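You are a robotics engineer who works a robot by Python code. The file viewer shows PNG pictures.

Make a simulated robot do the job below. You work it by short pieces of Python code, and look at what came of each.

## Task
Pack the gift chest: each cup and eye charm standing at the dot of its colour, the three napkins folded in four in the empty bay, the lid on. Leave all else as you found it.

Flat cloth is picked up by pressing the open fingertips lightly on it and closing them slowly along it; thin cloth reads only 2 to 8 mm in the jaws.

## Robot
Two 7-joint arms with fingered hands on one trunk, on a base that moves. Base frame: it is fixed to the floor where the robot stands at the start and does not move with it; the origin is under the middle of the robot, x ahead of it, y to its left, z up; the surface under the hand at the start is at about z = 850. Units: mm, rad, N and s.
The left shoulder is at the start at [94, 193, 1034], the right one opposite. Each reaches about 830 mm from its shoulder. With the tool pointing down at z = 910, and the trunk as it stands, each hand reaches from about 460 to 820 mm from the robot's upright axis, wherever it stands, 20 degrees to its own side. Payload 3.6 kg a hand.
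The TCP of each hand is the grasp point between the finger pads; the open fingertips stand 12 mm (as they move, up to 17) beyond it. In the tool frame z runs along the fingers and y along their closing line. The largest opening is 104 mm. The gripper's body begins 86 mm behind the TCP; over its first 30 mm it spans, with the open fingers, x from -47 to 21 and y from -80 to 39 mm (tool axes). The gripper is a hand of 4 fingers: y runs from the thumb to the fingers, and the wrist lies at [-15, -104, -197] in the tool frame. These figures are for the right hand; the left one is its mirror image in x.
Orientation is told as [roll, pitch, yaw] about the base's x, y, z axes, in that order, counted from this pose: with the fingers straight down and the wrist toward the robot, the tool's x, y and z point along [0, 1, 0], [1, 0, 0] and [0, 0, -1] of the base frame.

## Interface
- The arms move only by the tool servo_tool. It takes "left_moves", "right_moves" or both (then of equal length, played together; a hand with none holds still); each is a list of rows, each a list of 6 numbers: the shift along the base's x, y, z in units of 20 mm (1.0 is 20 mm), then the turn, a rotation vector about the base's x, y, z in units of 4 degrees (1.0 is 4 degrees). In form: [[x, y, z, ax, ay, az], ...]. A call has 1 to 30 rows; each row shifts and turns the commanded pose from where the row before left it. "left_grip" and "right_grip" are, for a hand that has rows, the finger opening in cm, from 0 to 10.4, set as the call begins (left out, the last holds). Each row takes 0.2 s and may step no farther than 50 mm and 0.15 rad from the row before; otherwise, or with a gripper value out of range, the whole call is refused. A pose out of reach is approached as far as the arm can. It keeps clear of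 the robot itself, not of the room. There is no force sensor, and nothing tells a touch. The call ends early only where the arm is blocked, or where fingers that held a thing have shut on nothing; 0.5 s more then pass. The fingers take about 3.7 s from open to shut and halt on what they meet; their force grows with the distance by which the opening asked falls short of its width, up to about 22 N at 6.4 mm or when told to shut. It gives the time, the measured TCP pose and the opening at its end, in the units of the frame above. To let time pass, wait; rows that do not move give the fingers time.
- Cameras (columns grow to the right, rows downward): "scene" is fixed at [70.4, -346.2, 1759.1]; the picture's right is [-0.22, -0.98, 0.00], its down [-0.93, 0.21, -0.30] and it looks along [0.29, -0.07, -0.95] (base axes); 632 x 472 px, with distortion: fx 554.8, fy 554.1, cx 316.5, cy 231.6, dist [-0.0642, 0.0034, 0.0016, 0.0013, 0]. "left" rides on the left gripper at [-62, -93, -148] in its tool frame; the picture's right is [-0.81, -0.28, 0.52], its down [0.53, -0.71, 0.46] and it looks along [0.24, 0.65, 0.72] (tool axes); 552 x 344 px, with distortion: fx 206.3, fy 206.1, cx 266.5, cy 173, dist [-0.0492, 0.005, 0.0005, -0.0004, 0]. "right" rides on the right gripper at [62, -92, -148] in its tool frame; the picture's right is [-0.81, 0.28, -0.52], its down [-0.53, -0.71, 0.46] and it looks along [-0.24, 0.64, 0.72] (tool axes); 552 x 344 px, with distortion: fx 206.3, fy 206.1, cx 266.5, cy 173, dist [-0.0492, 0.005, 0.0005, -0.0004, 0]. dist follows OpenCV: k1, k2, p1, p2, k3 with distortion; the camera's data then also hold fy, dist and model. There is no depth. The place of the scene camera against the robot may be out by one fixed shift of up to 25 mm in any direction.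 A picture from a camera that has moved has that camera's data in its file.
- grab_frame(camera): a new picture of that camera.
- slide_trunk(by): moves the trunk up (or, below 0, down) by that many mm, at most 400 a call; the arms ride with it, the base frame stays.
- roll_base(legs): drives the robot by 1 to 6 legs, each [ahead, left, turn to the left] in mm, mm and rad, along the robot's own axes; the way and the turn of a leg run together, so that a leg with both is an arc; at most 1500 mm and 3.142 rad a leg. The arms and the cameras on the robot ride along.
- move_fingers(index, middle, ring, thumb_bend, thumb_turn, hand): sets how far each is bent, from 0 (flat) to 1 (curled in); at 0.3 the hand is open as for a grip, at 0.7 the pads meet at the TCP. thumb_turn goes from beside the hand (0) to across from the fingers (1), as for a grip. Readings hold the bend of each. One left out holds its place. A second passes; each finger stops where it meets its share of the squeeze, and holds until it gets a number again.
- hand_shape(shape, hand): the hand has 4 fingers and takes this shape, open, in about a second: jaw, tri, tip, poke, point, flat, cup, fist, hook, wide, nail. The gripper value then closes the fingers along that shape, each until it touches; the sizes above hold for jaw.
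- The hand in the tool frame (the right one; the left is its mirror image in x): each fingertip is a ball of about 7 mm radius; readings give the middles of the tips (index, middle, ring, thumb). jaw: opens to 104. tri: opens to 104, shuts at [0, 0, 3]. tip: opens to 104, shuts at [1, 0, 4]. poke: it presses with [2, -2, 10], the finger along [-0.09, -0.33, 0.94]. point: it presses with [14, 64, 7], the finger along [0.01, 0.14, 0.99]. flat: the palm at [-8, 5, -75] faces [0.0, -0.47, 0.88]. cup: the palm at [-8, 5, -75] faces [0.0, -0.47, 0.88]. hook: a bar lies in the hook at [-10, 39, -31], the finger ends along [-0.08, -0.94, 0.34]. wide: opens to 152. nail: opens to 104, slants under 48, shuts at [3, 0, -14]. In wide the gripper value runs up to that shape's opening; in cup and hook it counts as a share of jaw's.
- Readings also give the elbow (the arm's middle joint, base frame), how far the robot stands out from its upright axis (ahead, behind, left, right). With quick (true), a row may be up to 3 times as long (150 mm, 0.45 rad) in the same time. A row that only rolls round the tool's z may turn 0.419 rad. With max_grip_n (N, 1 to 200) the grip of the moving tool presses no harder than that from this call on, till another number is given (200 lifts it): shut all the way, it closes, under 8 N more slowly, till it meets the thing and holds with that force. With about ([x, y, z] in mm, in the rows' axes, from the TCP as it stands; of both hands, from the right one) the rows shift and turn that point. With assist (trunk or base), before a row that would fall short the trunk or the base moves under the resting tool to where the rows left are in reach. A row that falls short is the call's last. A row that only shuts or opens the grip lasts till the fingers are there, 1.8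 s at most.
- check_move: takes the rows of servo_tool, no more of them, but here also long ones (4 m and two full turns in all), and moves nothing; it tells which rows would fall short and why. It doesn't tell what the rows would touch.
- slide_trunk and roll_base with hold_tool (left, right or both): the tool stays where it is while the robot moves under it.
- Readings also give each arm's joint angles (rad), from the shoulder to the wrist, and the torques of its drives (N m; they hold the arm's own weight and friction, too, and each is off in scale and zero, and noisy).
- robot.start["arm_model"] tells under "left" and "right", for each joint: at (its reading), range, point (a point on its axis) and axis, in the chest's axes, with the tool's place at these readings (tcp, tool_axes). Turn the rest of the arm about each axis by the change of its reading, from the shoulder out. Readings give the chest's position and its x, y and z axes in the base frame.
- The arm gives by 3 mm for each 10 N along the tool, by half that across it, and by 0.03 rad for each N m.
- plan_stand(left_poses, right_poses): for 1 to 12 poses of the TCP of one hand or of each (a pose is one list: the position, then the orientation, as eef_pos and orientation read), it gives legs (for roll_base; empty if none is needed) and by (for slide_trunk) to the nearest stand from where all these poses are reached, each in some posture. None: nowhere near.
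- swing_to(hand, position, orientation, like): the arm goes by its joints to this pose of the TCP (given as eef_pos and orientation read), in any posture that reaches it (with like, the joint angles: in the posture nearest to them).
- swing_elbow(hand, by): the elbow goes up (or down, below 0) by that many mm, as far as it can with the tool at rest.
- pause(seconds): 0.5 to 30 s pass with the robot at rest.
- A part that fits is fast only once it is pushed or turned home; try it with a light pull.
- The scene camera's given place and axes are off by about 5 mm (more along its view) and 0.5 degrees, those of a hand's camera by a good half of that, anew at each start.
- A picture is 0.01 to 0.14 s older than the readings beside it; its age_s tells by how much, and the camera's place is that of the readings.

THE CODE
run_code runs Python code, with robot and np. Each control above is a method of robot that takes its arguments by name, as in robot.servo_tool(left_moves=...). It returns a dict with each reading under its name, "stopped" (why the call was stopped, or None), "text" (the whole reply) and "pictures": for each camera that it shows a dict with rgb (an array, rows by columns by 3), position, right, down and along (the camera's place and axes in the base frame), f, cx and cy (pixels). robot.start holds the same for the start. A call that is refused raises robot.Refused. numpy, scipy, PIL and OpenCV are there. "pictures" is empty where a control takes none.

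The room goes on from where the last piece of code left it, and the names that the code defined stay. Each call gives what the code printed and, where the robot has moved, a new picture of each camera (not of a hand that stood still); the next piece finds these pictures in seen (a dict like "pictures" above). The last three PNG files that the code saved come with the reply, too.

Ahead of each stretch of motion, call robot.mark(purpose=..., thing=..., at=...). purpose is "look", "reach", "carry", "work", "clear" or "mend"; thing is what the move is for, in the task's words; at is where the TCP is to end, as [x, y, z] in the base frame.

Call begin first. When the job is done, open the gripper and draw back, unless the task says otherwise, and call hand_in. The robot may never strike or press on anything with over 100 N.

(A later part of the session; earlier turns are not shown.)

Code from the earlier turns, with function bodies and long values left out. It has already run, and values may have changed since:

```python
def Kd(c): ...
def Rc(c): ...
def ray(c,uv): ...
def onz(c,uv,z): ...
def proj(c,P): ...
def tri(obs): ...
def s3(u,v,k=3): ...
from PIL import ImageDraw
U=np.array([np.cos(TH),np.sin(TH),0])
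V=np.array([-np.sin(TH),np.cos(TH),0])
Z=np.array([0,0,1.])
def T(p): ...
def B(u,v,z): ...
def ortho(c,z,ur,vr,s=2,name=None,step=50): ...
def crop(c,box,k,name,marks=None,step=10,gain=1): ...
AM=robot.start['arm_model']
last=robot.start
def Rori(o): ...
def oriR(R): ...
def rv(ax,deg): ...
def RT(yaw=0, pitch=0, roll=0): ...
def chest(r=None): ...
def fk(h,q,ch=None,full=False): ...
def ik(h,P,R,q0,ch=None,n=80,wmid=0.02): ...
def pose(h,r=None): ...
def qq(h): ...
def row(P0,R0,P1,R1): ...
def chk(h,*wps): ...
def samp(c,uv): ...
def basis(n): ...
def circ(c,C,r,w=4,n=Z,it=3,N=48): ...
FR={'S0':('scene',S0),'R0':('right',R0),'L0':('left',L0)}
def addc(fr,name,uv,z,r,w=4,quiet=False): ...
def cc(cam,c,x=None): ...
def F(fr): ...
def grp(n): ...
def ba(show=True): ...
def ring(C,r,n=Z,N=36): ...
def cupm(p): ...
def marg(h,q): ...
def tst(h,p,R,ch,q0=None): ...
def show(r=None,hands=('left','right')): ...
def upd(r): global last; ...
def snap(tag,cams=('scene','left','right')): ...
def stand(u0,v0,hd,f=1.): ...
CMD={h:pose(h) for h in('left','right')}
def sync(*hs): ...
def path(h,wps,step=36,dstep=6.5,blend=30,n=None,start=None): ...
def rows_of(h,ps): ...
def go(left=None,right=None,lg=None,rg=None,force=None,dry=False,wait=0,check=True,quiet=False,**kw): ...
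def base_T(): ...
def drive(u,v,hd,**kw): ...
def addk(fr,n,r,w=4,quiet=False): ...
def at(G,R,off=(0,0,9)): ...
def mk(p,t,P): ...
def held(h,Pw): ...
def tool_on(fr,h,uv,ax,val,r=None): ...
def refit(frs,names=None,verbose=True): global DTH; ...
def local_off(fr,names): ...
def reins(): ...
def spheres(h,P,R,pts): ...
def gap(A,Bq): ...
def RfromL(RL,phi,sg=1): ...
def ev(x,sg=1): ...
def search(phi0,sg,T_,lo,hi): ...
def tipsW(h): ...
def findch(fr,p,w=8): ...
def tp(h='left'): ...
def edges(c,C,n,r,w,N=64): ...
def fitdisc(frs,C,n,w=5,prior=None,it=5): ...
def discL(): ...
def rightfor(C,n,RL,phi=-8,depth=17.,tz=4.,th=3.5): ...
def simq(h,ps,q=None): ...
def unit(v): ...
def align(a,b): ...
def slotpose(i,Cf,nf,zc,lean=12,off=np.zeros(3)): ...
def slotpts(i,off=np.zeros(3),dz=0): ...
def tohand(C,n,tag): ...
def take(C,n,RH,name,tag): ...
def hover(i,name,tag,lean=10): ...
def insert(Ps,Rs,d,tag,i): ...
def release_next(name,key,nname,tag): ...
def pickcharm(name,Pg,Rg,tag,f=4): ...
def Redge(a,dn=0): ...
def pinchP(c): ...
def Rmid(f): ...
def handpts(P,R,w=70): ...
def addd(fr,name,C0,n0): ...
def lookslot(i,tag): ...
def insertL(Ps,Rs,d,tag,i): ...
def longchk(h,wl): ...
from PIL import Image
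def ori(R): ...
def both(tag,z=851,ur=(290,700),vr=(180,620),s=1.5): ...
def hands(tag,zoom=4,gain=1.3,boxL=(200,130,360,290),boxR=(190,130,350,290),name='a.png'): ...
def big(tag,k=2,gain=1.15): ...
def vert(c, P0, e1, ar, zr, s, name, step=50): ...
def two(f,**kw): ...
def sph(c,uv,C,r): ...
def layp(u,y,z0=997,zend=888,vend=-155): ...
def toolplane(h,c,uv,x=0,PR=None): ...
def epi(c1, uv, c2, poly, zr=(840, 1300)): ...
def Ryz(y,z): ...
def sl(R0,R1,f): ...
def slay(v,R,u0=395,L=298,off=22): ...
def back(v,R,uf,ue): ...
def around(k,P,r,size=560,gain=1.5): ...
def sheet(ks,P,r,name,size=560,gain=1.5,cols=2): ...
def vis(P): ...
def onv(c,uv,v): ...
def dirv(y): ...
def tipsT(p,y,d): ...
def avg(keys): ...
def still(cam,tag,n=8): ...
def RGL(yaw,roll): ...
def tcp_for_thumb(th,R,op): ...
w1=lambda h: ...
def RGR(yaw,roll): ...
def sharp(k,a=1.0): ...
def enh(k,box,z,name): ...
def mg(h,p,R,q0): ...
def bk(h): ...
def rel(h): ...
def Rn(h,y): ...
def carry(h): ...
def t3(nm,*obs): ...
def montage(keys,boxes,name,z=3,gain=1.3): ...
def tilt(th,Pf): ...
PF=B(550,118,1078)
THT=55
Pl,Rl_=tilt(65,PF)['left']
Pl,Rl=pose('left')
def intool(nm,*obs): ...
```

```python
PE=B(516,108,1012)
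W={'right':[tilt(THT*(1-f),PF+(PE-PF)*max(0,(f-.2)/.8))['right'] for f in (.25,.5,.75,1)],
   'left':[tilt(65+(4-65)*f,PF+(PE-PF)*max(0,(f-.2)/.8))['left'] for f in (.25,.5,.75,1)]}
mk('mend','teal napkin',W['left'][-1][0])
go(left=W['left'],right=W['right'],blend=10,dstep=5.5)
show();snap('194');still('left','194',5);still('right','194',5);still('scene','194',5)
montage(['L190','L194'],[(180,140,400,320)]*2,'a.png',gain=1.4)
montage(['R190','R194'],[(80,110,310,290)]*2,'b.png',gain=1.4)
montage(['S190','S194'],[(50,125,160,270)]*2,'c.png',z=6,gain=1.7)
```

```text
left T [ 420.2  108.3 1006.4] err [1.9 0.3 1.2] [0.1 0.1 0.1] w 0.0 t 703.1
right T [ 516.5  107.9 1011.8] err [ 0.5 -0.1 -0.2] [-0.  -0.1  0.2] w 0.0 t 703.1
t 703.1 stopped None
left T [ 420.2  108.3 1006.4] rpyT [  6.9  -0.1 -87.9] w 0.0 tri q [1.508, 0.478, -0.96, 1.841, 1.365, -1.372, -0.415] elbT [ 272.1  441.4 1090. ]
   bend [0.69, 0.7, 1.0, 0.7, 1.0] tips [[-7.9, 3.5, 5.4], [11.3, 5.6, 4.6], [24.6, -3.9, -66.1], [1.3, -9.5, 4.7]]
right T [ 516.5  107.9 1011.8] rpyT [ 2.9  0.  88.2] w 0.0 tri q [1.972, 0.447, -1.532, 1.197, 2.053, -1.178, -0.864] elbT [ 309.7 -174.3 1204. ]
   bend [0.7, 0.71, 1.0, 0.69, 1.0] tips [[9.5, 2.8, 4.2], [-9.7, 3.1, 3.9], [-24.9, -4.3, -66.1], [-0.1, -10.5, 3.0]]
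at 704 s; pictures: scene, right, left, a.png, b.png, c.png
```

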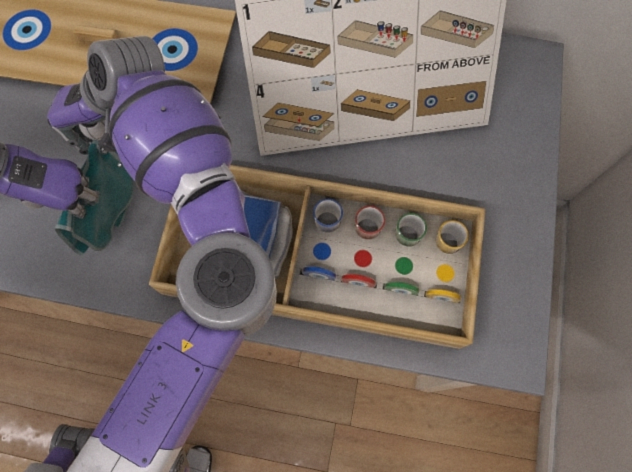

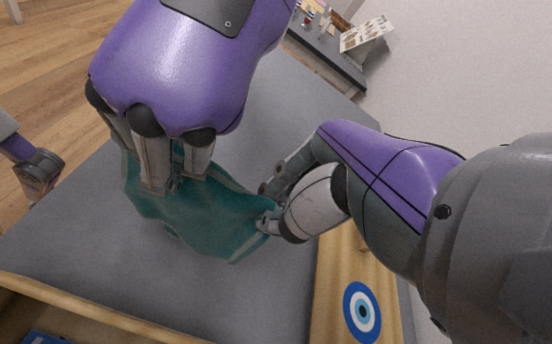

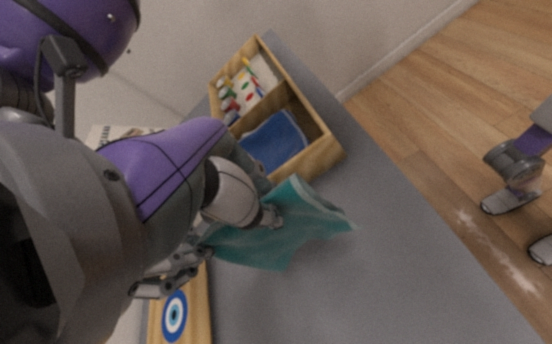

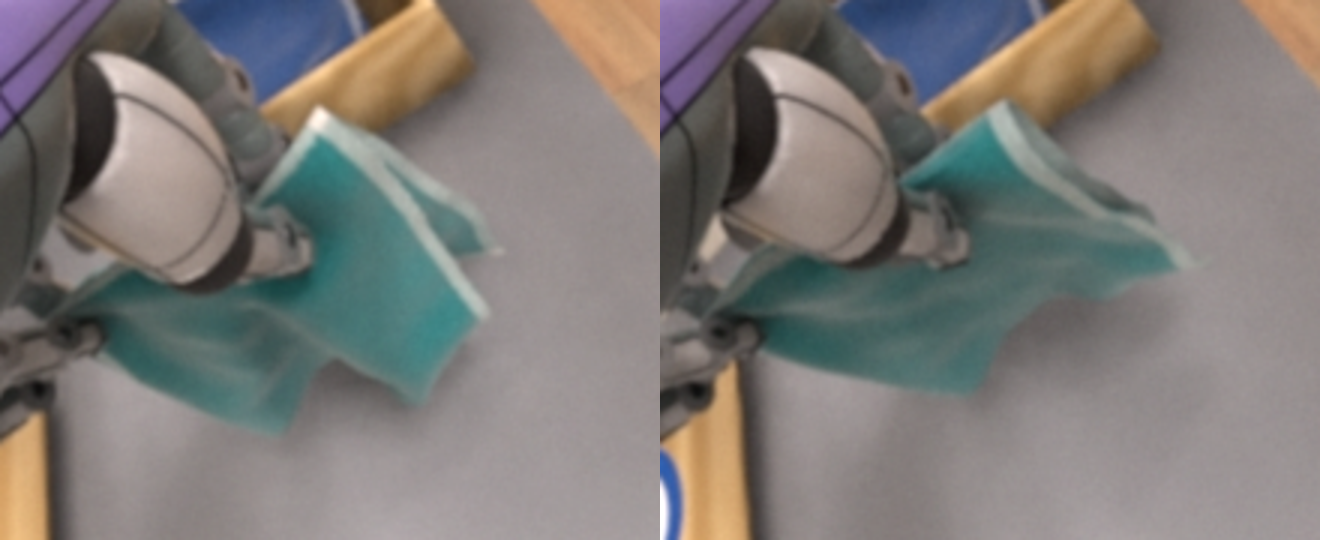

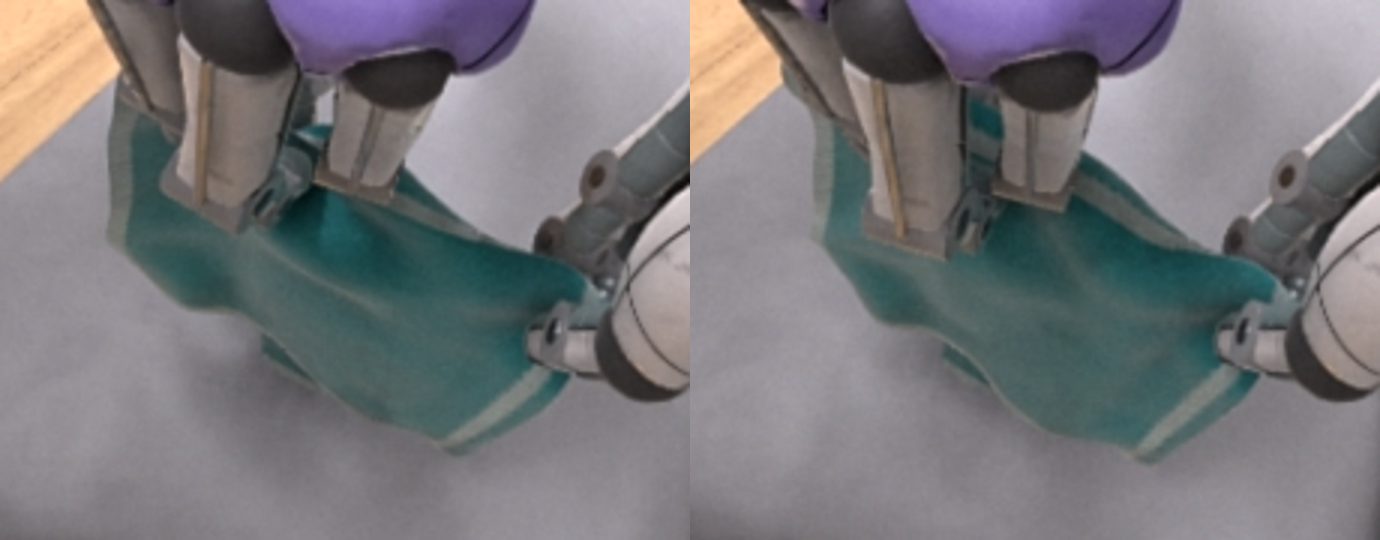

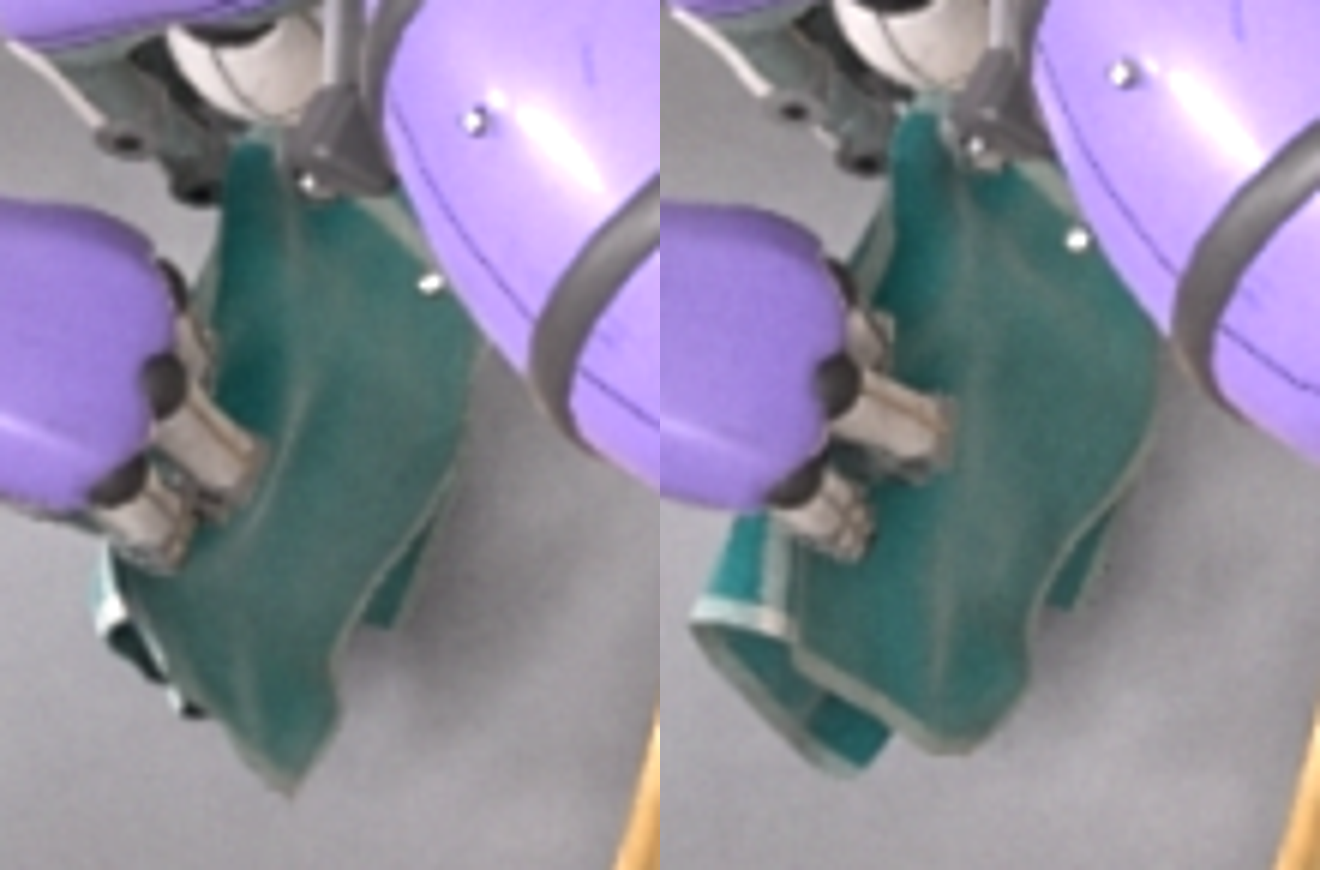

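```python
def along(k,uv,Pn,Pf,zs):
    for z in zs:
        p=onz(F(k),uv,z);print(k,'z',z,T(p).round(),'dnear',round(np.linalg.norm(p-Pn)),'dfar',round(np.linalg.norm(p-Pf)))
Pf=B(550.4,117.9,1078.2)
along('L191',(365,239),B(495.2,118.1,999.4),Pf,(915,905,895,885,875))
along('L191',(362,243.5),B(495.2,118.1,999.4),Pf,(915,905))
along('L192',(368,215),B(509.7,118.1,990),Pf,(915,905,895,885,875))
crop(FR['R194'][1],(110,170,260,280),7,'a.png',gain=1.9)
crop(FR['S194'][1],(50,170,140,265),10,'b.png',gain=2.0)
crop(FR['L194'][1],(250,165,380,285),8,'c.png',gain=1.6)
```

```text
L191 z 915 [524. 157. 915.] dnear 97 dfar 170
L191 z 905 [541. 152. 905.] dnear 111 dfar 177
L191 z 895 [558. 147. 895.] dnear 126 dfar 186
L191 z 885 [575. 143. 885.] dnear 142 dfar 196
L191 z 875 [592. 138. 875.] dnear 159 dfar 208
L191 z 915 [534. 158. 915.] dnear 101 dfar 169
L191 z 905 [551. 153. 905.] dnear 115 dfar 177
L192 z 915 [512. 150. 915.] dnear 82 dfar 171
L192 z 905 [534. 142. 905.] dnear 92 dfar 176
L192 z 895 [556. 134. 895.] dnear 107 dfar 184
L192 z 885 [579. 126. 885.] dnear 126 dfar 195
L192 z 875 [601. 118. 875.] dnear 147 dfar 209
at 704 s; pictures: a.png, b.png, c.png
```

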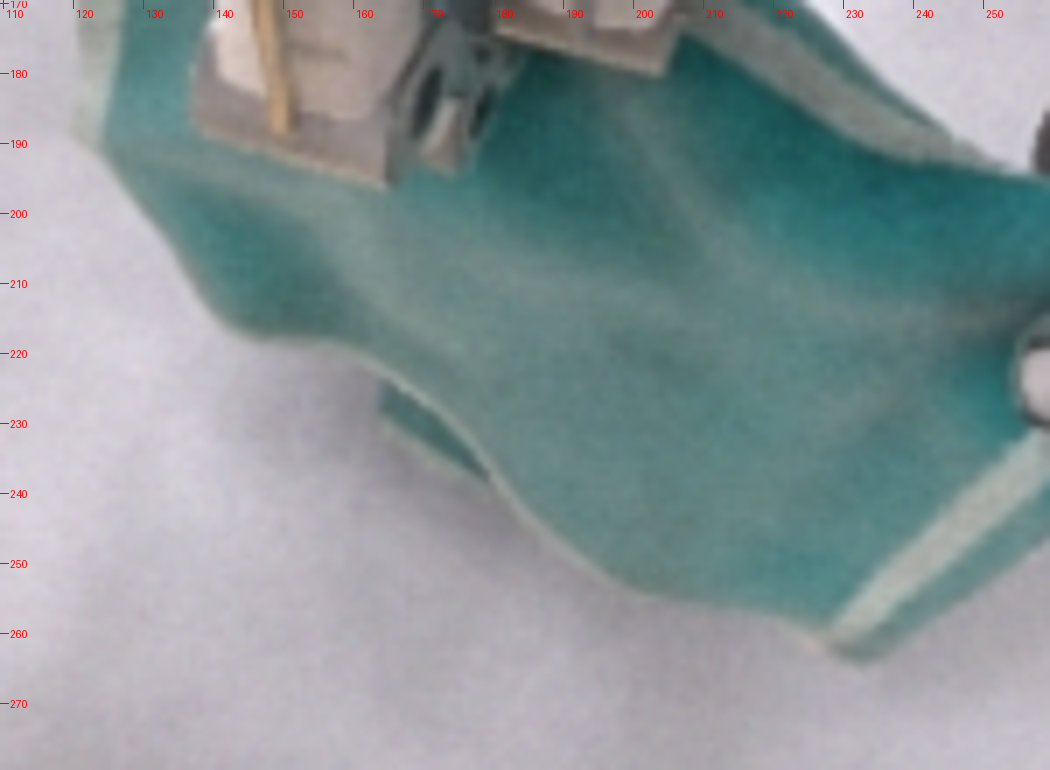

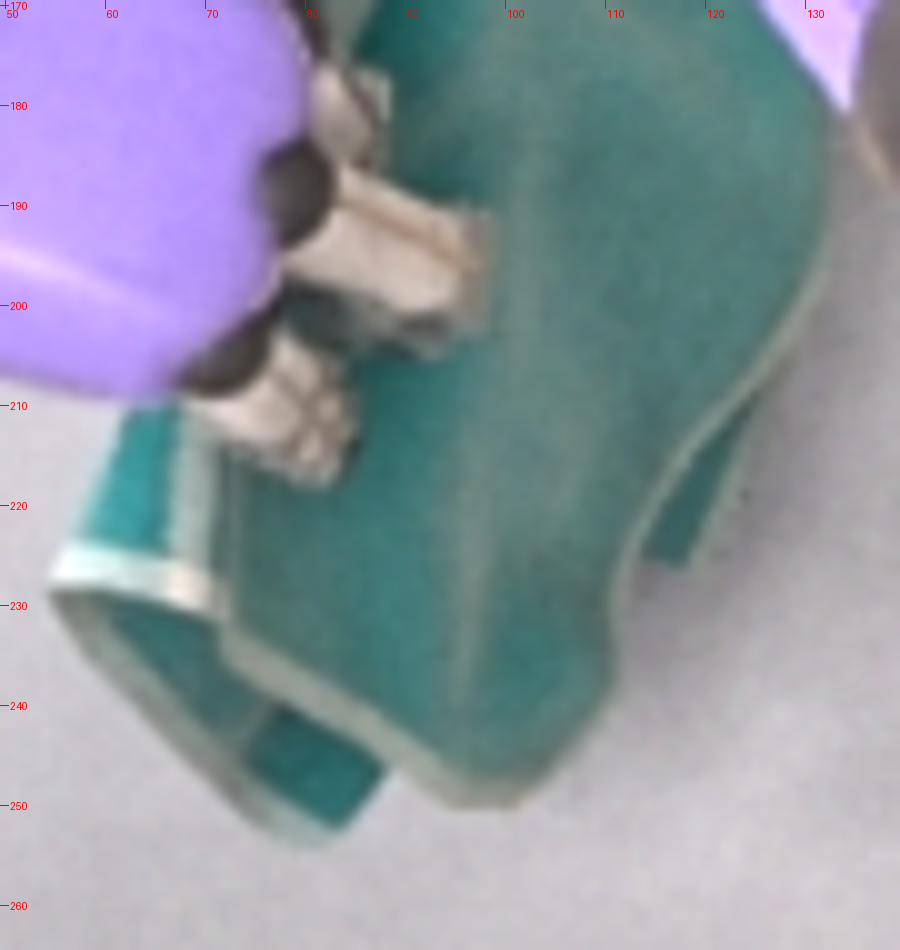

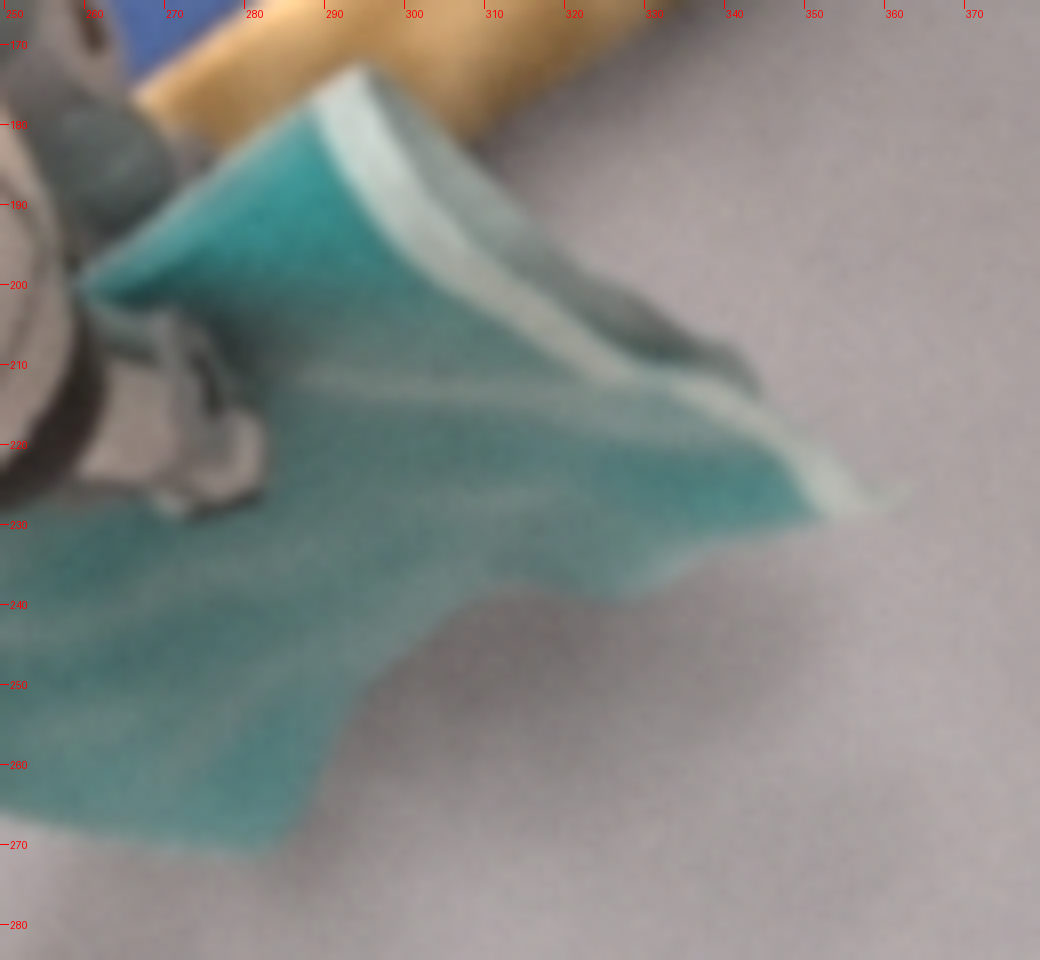

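```python
t3('inner right',('R194',(163.5,229)),('S194',(118,226.5)))
t3('outer right',('R194',(120,189.5)),('S194',(100,250.5)))
t3('outer right b',('R194',(120,189.5)),('S194',(95,250.5)))
t3('outer right L',('L194',(363,225)),('S194',(100,250.5)))
t3('outer right L2',('L194',(344,212)),('S194',(100,250.5)))
t3('left',('L194',(357,229)),('S194',(80,254)))
t3('left tab',('L194',(363,225)),('S194',(84,253)))
t3('ridge end',('L194',(293,173)),('S194',(55,226)))
# calibration check on the left index tip
Pl,Rl=pose('left');Pr,Rr=pose('right')
for k in ('R194','S194','L194'):
    print(k,[proj(F(k),Pl+Rl@np.array(t)).round(1).tolist() for t in last['left_fingertips']] if 'left_fingertips' in last else [x for x in last if 'left' in x]);break
```

```text
inner right [439. 100. 865.] [0.1, 0.1]
outer right [382.  99. 916.] [4.0, 2.8]
outer right b [381. 103. 915.] [0.4, 0.3]
outer right L [384. 115. 871.] [6.3, 4.7]
outer right L2 [384. 101. 901.] [0.7, 0.5]
left [376. 128. 908.] [3.1, 2.1]
left tab [374. 125. 902.] [2.0, 1.3]
ridge end [ 378.  113. 1037.] [1.2, 0.6]
R194 [[153.6, 163.8], [174.9, 174.5], [208.5, 108.8], [172.3, 156.8]]
at 704 s; pictures: none, as the robot has not moved
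```

```python
for h in ('left','right'): print(h,np.round(AM[h]['range'],2).tolist())
ch=chest(last)
for (uf,vf,zf) in ((516,108,1065),(460,108,1065),(460,150,1065)):
  for psi in (0,20,35):
    d=dirv(psi)
    Pf=B(uf,vf,zf);Pg=Pf+d*8-Z*105
    out=[tst('right',Pf,RT(88+psi,0,0),ch,qq('right'))]
    for roll in (-30,-45,-60,-75): out.append(tst('left',Pg,RT(-90+psi,0,roll),ch,qq('left')))
    print((uf,vf,zf),psi,out)
```

```text
left [[-1.15, 2.97], [-0.4, 2.57], [-2.57, 2.57], [0.03, 2.51], [-2.86, 2.86], [-2.01, 2.01], [-3.0, 3.0]]
right [[-1.15, 2.97], [-0.4, 2.57], [-2.57, 2.57], [0.03, 2.51], [-2.86, 2.86], [-2.01, 2.01], [-3.0, 3.0]]
Traceback (most recent call last):
  File "code282", line 6, in <module>
    Pf=B(uf,vf,zf);Pg=Pf+d*8-Z*105
                      ~~^~~~
ValueError: operands could not be broadcast together with shapes (3,) (2,)
at 704 s; pictures: none, as the robot has not moved
```

```python
for (uf,vf,zf) in ((516,108,1065),(460,108,1065),(460,150,1065)):
  for psi in (0,20,35):
    d=rv(Z,psi)@U
    Pf=B(uf,vf,zf);Pg=Pf+d*0-Z*105
    out=[tst('right',Pf,RT(88+psi,0,0),ch,qq('right'))]
    for roll in (-30,-45,-60,-75): out.append(tst('left',Pg,RT(-90+psi,0,roll),ch,qq('left')))
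    print((uf,vf,zf),psi,out)
```

```text
(516, 108, 1065) 0 ['ok 0.59/j6 q4=1.25 ez1177', 'X 24', 'X 55', 'X 85', 'X 102']
(516, 108, 1065) 20 ['ok 0.38/j6 q4=0.98 ez1186', 'ok 0.48/j6 q4=0.68 ez1116', 'X 20', 'X 46', 'X 67']
(516, 108, 1065) 35 ['ok 0.29/j6 q4=0.73 ez1219', 'ok 0.69/j6 q4=1.07 ez1085', 'ok 0.54/j6 q4=0.73 ez1090', 'X 10', 'X 34']
(460, 108, 1065) 0 ['ok 0.66/j6 q4=1.57 ez1172', 'ok 0.33/j6 q4=0.79 ez1114', 'X 14', 'X 46', 'X 58']
(460, 108, 1065) 20 ['ok 0.47/j6 q4=1.37 ez1174', 'ok 0.58/j6 q4=1.19 ez1083', 'ok 0.42/j6 q4=0.86 ez1083', 'X 18', 'X 27']
(460, 108, 1065) 35 ['ok 0.32/j6 q4=1.21 ez1181', 'ok 0.75/j6 q4=1.43 ez1066', 'ok 0.65/j6 q4=1.21 ez1053', 'ok 0.52/j6 q4=0.95 ez1044', 'ok 0.36/j6 q4=0.64 ez1047']
(460, 150, 1065) 0 ['ok 0.68/j6 q4=1.53 ez1174', 'ok 0.30/j6 q4=0.85 ez1113', 'X 10', 'X 36', 'X 48']
(460, 150, 1065) 20 ['ok 0.50/j6 q4=1.32 ez1175', 'ok 0.55/j6 q4=1.22 ez1083', 'ok 0.37/j6 q4=0.88 ez1083', 'ok 0.16/j4 q4=0.19 ez1124', 'X 26']
(460, 150, 1065) 35 ['ok 0.34/j6 q4=1.15 ez1183', 'ok 0.72/j6 q4=1.45 ez1067', 'ok 0.60/j6 q4=1.22 ez1055', 'ok 0.46/j6 q4=0.95 ez1047', 'ok 0.30/j6 q4=0.63 ez1049']
at 704 s; pictures: none, as the robot has not moved
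```

```python
PSI=35;dN=rv(Z,PSI)@U;nN=rv(Z,PSI)@V
PF2=B(475,130,1065);RR2=RT(88+PSI,0,0);RL2=RT(-90+PSI,0,-52)
Pl,Rl=CMD['left'];Pr,Rr=CMD['right']
W1={'left':[(Pl+Z*18,Rl,6),(B(412,118,1095),RT(-86,0,5),22)],'right':[(Pr+Z*12,Rr,4),(B(518,106,1060),RT(89,0,2),12)]}
go(left=W1['left'],right=W1['right'],dry=True,blend=8)
sL=W1['left'][-1][:2];sR=W1['right'][-1][:2]
PRE=PF2-Z*105-RL2[:,2]*85+nN*10
W2={'left':[(B(420,235,1095),RT(-75,0,-8)),(B(505,262,1055),RT(-62,0,-32)),(PRE,RL2)],'right':[(B(514,106,1063),RT(98,0,1),14),(B(490,120,1065),RT(112),14),(PF2,RR2,14)]}
pl=path('left',W2['left'],start=sL,n=14);pr=path('right',W2['right'],start=sR,n=14)
def hbox(h,P,R):
    s=1 if h=='right' else -1
    pts=[[s*x,y,z] for x in(-47,-12,24) for y in(-80,-40,0,45) for z in(-129,-90,-50,-20)]+[[s*x,y,10] for x in(-18,16) for y in(-55,0,55)]+[[s*62,-92,-148],[s*40,-80,-140],[-s*15,-104,-197]]
    return P+np.array(pts)@R.T
from scipy.spatial.distance import cdist
print('hand gap',[int(cdist(hbox('left',*a),hbox('right',*b)).min()) for a,b in zip(pl,pr)])
for h,p in(('left',pl),('right',pr)):
    s=simq(h,path(h,W1[h])+p);print(h,s[-8],s[-1],max(x[1] for x in s))
print(T(PRE))
```

```text
8 rows: every row is in reach
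left fingertips at the last pose, as now bent (base frame): [[418.0, -57.0, 1090.0], [436.0, -64.0, 1092.0], [446.0, -58.0, 1164.0], [431.0, -47.0, 1091.0]]
right fingertips at the last pose, as now bent (base frame): [[510.0, -101.0, 1056.0], [528.0, -110.0, 1056.0], [541.0, -123.0, 1125.0], [514.0, -117.0, 1057.0]]
hand gap [35, 31, 16, 39, 42, 37, 31, 25, 29, 25, 32, 35, 46, 46]
left ([1.69, 0.69, -0.92, 1.4, 1.86, -1.55, -0.39], np.float64(0.0), [259.0, 499.0, 1150.0]) ([1.69, 0.24, -0.86, 0.5, 1.93, -1.63, -0.45], np.float64(0.0), [310.0, 373.0, 1135.0]) 0.0
right ([1.87, 0.34, -1.14, 1.12, 1.87, -1.56, -1.04], np.float64(0.0), [318.0, -144.0, 1185.0]) ([1.87, 0.25, -1.12, 1.07, 1.9, -1.71, -1.25], np.float64(0.0), [323.0, -119.0, 1185.0]) 0.0
[ 524.1  176.6 1012.3]
at 704 s; pictures: scene
```

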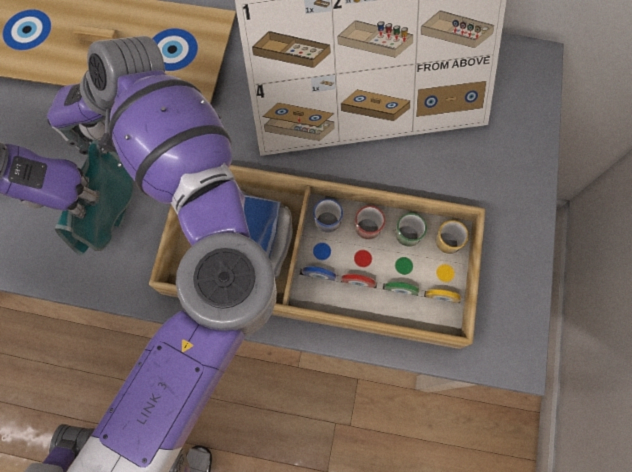

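```python
W1={'left':[(Pl+Z*14,Rl,5),(B(410,114,1075),RT(-87,0,6),22),(B(404,190,1092),RT(-82,0,2),30)],'right':[(Pr+Z*8,Rr,3),(B(518,106,1045),RT(88,0,2),12),(B(518,106,1065),RT(90,0,1),8)]}
mk('mend','teal napkin',W1['left'][-1][0])
go(left=W1['left'],right=W1['right'],lg=34,blend=8)
show();snap('195');big('195')
```

```text
left T [ 405.2  190.2 1093. ] err [1.2 0.2 1. ] [-0.1  0.  -0. ] w 34.0 t 706.3
right T [ 518.8  105.3 1065.3] err [ 0.8 -0.7  0.3] [-0.1  0.1 -0. ] w 0.0 t 706.3
t 706.3 stopped None
left T [ 405.2  190.2 1093. ] rpyT [  2.   -0.1 -82. ] w 34.0 tri q [1.607, 0.649, -0.778, 1.902, 1.607, -1.552, -0.314] elbT [ 259.2  491.3 1130. ]
   bend [0.57, 0.57, 0.95, 0.57, 1.0] tips [[-9.1, 23.9, 3.8], [8.5, 24.8, 3.9], [25.6, -6.1, -55.5], [-0.2, -25.4, 3.1]]
right T [ 518.8  105.3 1065.3] rpyT [ 1.   0.1 90. ] w 0.0 tri q [2.065, 0.445, -1.513, 1.189, 2.087, -1.248, -0.866] elbT [ 308.4 -173.8 1232. ]
   bend [0.7, 0.71, 1.0, 0.69, 1.0] tips [[9.5, 2.8, 4.2], [-9.7, 3.1, 3.9], [-24.9, -4.3, -66.1], [-0.1, -10.5, 3.0]]
at 707 s; pictures: scene, right, left, a.png, b.png
```

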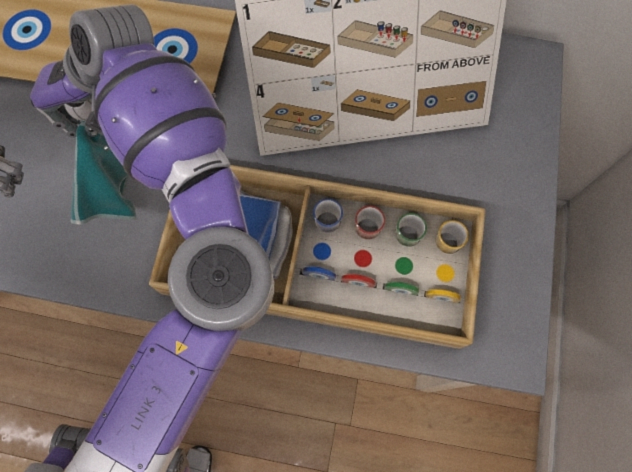

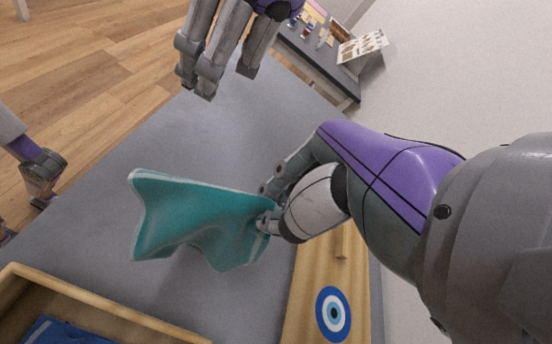

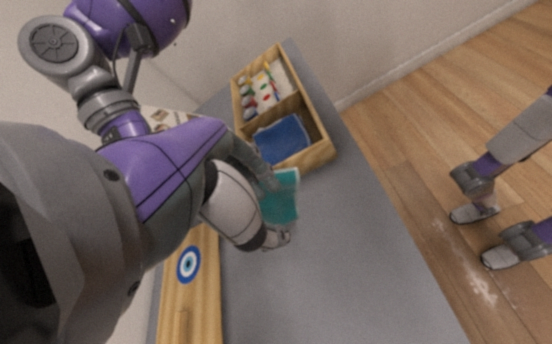

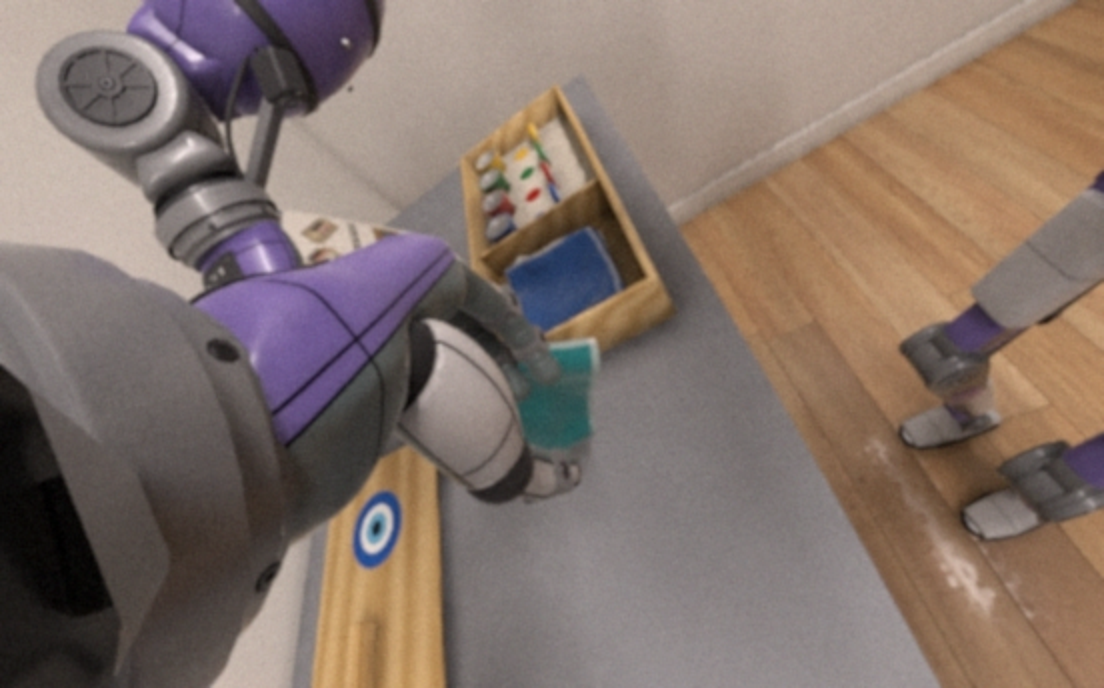

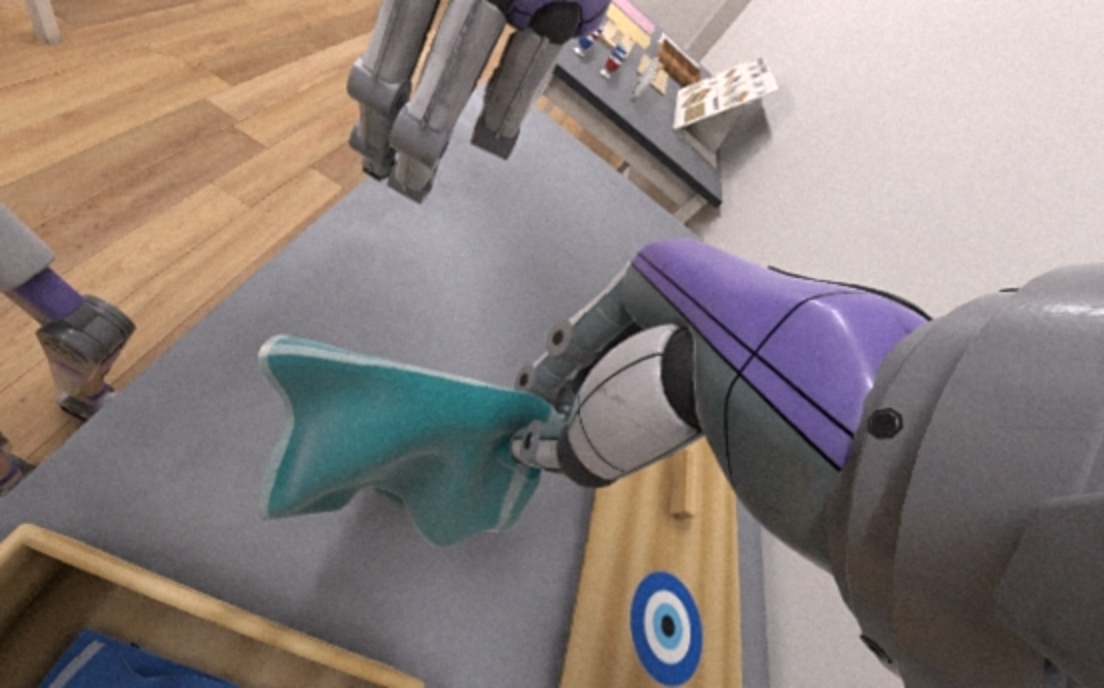

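```python
PF2=B(462,128,1065)
PRE=PF2-Z*105+dN*20-RL2[:,2]*85+nN*10
W2={'left':[(B(425,285,1085),RT(-72,0,-12)),(B(510,275,1045),RT(-60,0,-36)),(PRE,RL2)],'right':[(B(516,104,1065),RT(98,0,1),14),(B(486,116,1065),RT(112),14),(PF2,RR2,14)]}
pl=path('left',W2['left'],n=13);pr=path('right',W2['right'],n=13)
print('hand gap',[int(cdist(hbox('left',*a),hbox('right',*b)).min()) for a,b in zip(pl,pr)],T(PRE))
for h,p in(('left',pl),('right',pr)):
    s=simq(h,p);print(h,s[-1],max(x[1] for x in s))
go(left=W2['left'],right=W2['right'],dry=True)
```

```text
hand gap [37, 53, 69, 78, 75, 64, 50, 49, 50, 48, 53, 58, 57] [ 527.5  186.1 1012.3]
left ([1.72, 0.21, -0.81, 0.4, 1.88, -1.68, -0.51], np.float64(0.0), [314.0, 365.0, 1144.0]) 0.0
right ([1.89, 0.31, -1.18, 1.17, 1.95, -1.66, -1.21], np.float64(0.0), [320.0, -134.0, 1188.0]) 0.0
11 rows: every row is in reach
left fingertips at the last pose, as now bent (base frame): [[556.0, -64.0, 1018.0], [567.0, -63.0, 1003.0], [616.0, -20.0, 1027.0], [552.0, -15.0, 1011.0]]
right fingertips at the last pose, as now bent (base frame): [[465.0, -65.0, 1061.0], [485.0, -61.0, 1061.0], [501.0, -66.0, 1131.0], [477.0, -76.0, 1062.0]]
at 708 s; pictures: scene
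```

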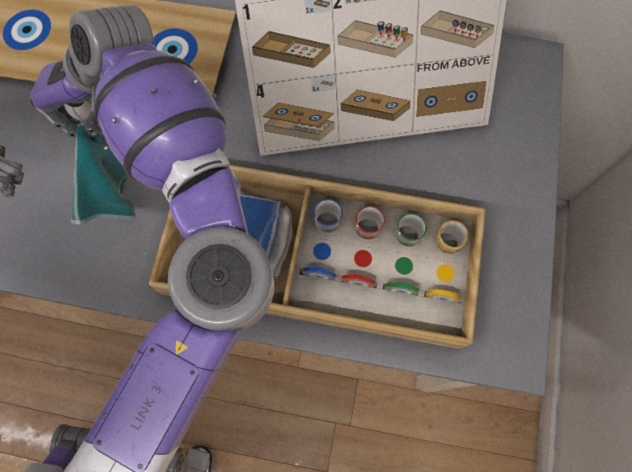

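```python
PF2=B(442,152,1068)
PRE=PF2-Z*105+dN*20-RL2[:,2]*85+nN*10
W2={'left':[(B(420,305,1085),RT(-72,0,-12)),(B(495,300,1048),RT(-60,0,-36)),(PRE,RL2)],'right':[(B(514,108,1066),RT(98,0,1),14),(B(476,132,1068),RT(112),14),(PF2,RR2,14)]}
pl=path('left',W2['left'],n=13);pr=path('right',W2['right'],n=13)
print('hand gap',[int(cdist(hbox('left',*a),hbox('right',*b)).min()) for a,b in zip(pl,pr)],T(PRE))
mk('mend','teal napkin',PRE)
go(left=W2['left'],right=W2['right'],lg=90,n=14)
show();snap('196');still('left','196',5);still('right','196',5);still('scene','196',5);big('196',gain=1.3)
```

```text
hand gap [37, 53, 69, 83, 86, 74, 59, 55, 56, 51, 54, 58, 57] [ 507.5  210.1 1015.3]
left T [ 508.9  210.7 1015.8] err [1.3 0.6 0.5] [0.1 0.1 0. ] w 90.9 t 710.9
right T [ 442.   151.8 1068.3] err [-0.  -0.2  0.3] [-0.1  0.2 -0.2] w 0.0 t 710.9
t 710.9 stopped None
left T [ 508.9  210.7 1015.8] rpyT [-52.1   0.1 -55. ] w 90.9 tri q [1.606, 0.354, -0.749, 0.698, 1.881, -1.676, -0.375] elbT [ 295.8  409.1 1115. ]
   bend [0.35, 0.36, 0.95, 0.35, 0.98] tips [[-8.4, 52.2, 3.4], [9.2, 52.1, 4.1], [25.6, -6.1, -55.5], [1.3, -52.7, 2.9]]
right T [ 442.   151.8 1068.3] rpyT [  0.2   0.1 122.8] w 0.0 tri q [2.035, 0.332, -1.447, 1.258, 2.164, -1.473, -1.19] elbT [ 318.8 -139.9 1225. ]
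   bend [0.7, 0.71, 1.0, 0.69, 1.0] tips [[9.5, 2.8, 4.2], [-10.0, 2.6, 3.0], [-24.9, -4.3, -66.1], [-0.1, -10.5, 3.0]]
at 711 s; pictures: scene, right, left, a.png, b.png
```

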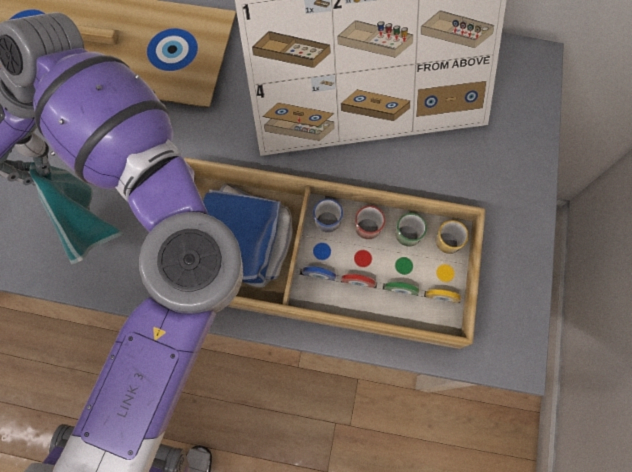

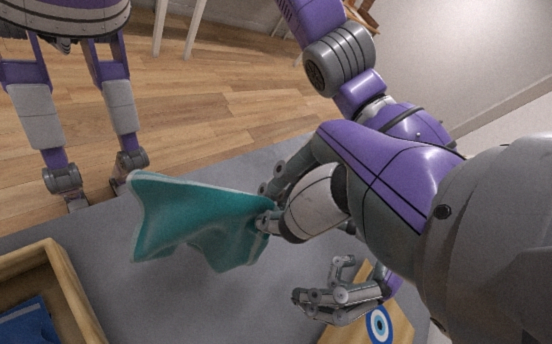

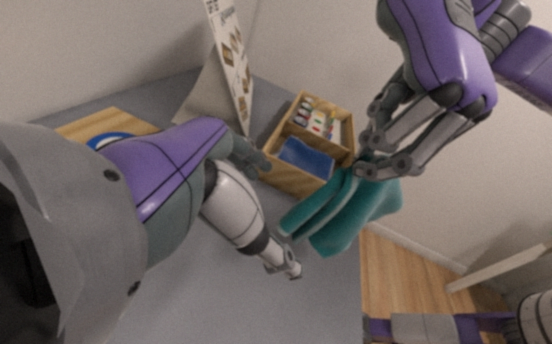

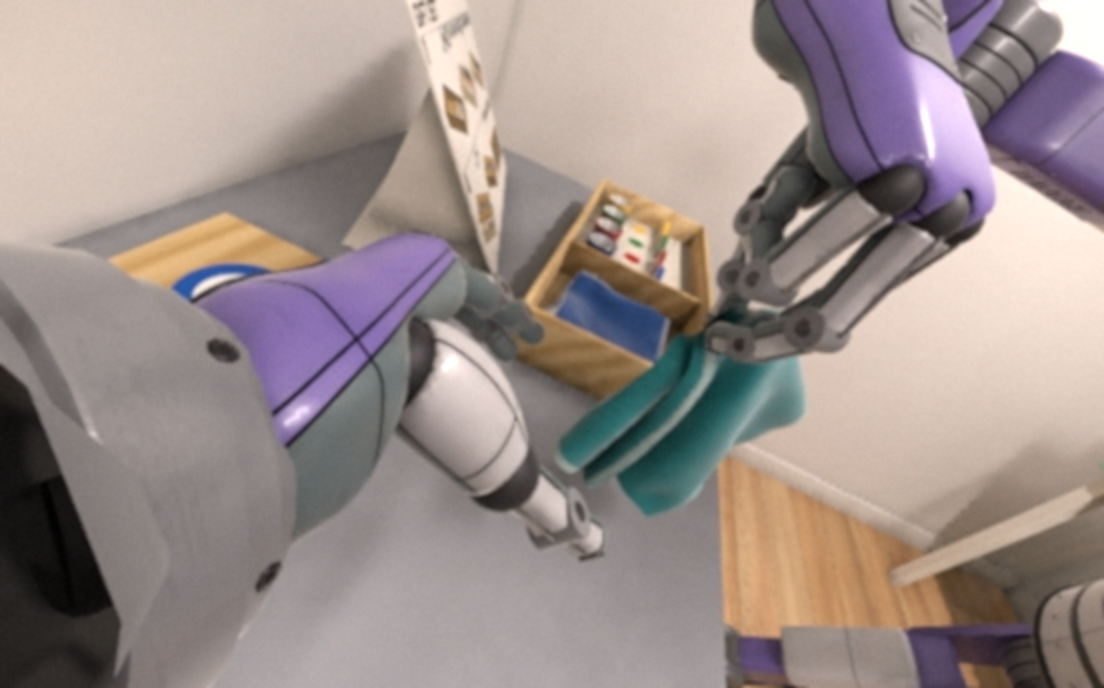

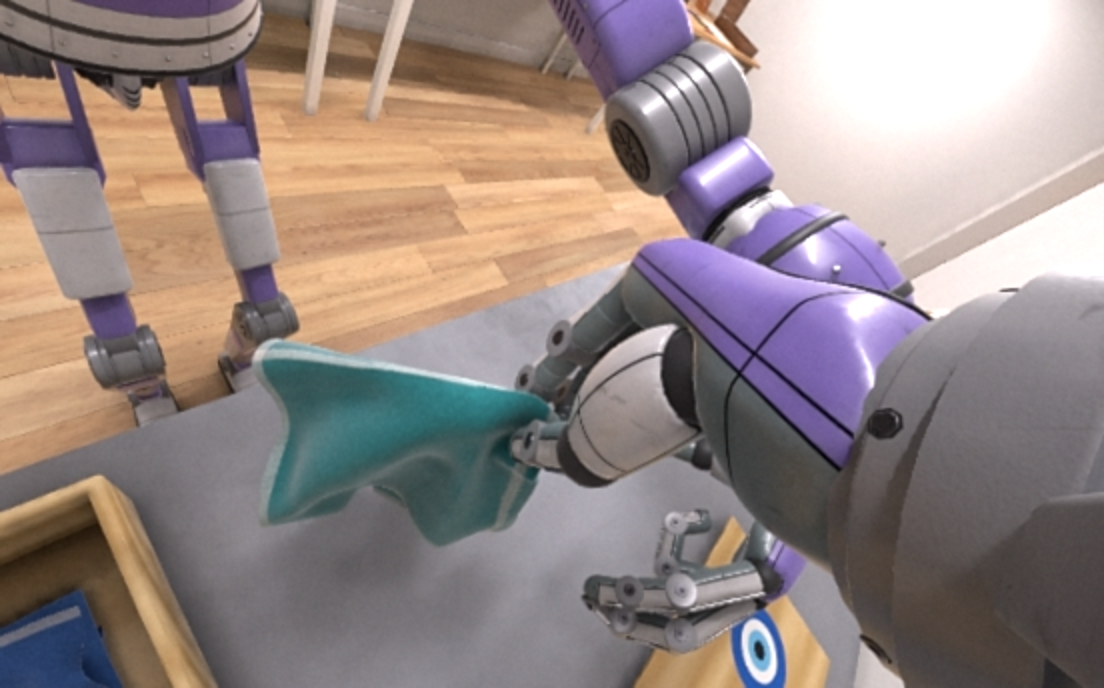

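```python
crop(FR['L196'][1],(265,150,410,270),7,'a.png',gain=1.6)
crop(FR['R196'][1],(170,195,290,285),8,'b.png',gain=1.7)
def inN(p): 
    q=p-PF2;return np.round([q@dN,q@nN,q[2]])
for a,b in (((283,235),(254,264)),((285,236),(249,265)),((294,242),(254,264))):
    r=tri([(F('L196'),a),(F('R196'),b)]);print(inN(r[0]),r[1])
```

```text
[  49.   -4. -118.] [6.9, 6.4]
[  44.   -6. -123.] [7.5, 7.1]
[  44.    1. -115.] [13.6, 12.4]
at 711 s; pictures: a.png, b.png
```

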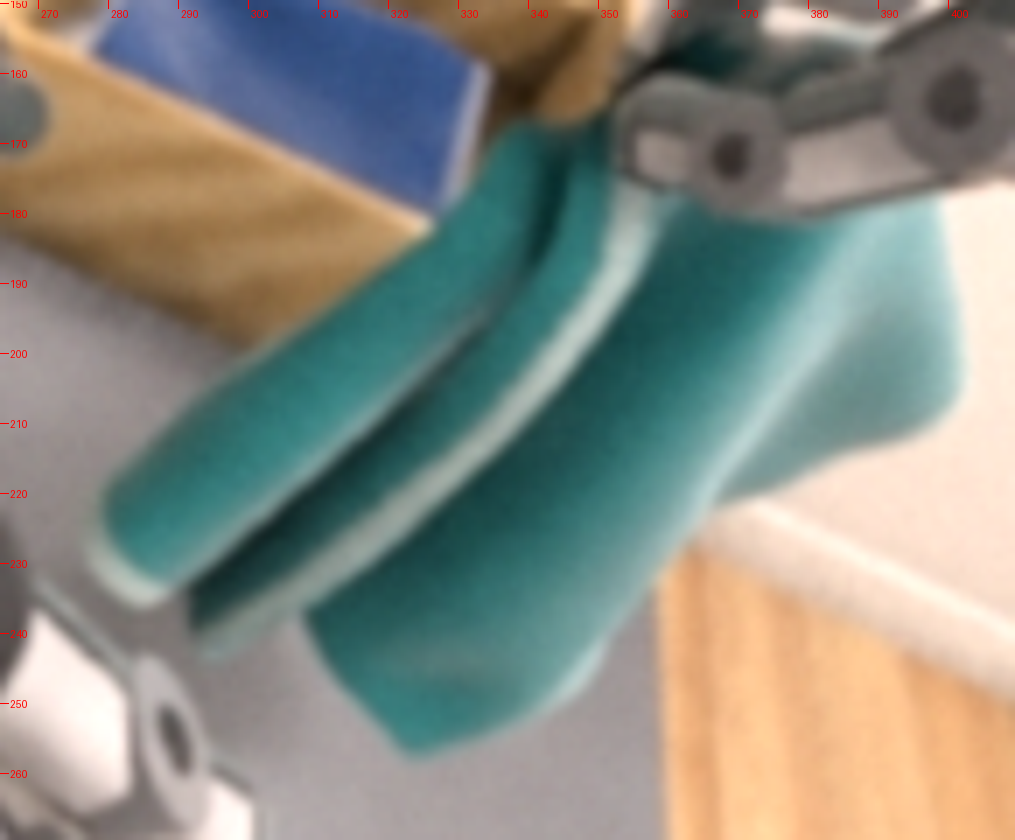

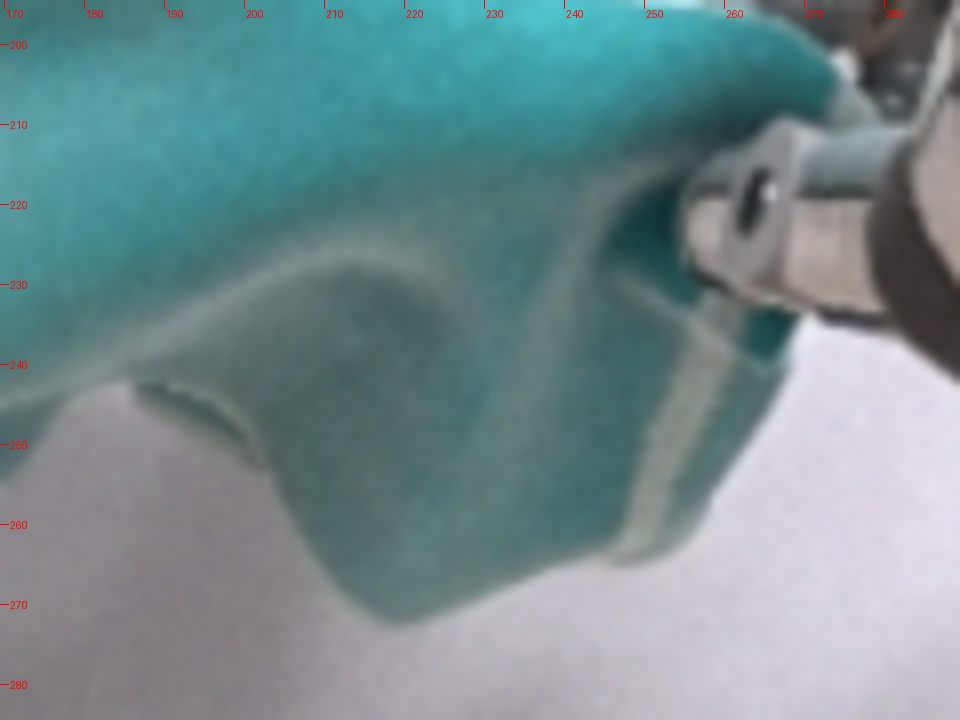

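```python
def overlay(key,box,zm,name,pts=(),lines=(),gain=1.5):
    im=FR[key][1]['rgb'][box[1]:box[3],box[0]:box[2]]
    I=Image.fromarray(np.clip(im*gain,0,255).astype('u1')).resize((im.shape[1]*zm,im.shape[0]*zm),Image.BICUBIC);D=ImageDraw.Draw(I)
    f=lambda p:tuple((np.array(proj(F(key),p))-box[:2]+.5)*zm)
    for p,lab in pts:
        x,y=f(p);D.ellipse([x-4,y-4,x+4,y+4],outline=(255,0,0));D.text((x+6,y-4),lab,fill=(255,255,0))
    for L in lines: D.line([f(p) for p in L],fill=(255,0,255))
    I.save(name)
Pl,Rl=pose('left');Pr,Rr=pose('right')
tl=[(Pl+Rl@np.array(t),n) for t,n in zip(last['left_fingertips'],'imrt')];tr=[(Pr+Rr@np.array(t),n) for t,n in zip(last['right_fingertips'],'imrt')]
cR=np.array(F('R196')['position']);rr=ray(F('R196'),(252,264))
ep=[(cR+rr*s,str(inN(cR+rr*s).astype(int).tolist())) for s in (270,290,310,330,350)]
overlay('L196',(240,130,420,290),6,'a.png',pts=tl+tr+ep)
overlay('R196',(230,170,390,330),6,'b.png',pts=tl+tr)
```

```text
at 711 s; pictures: a.png, b.png
```

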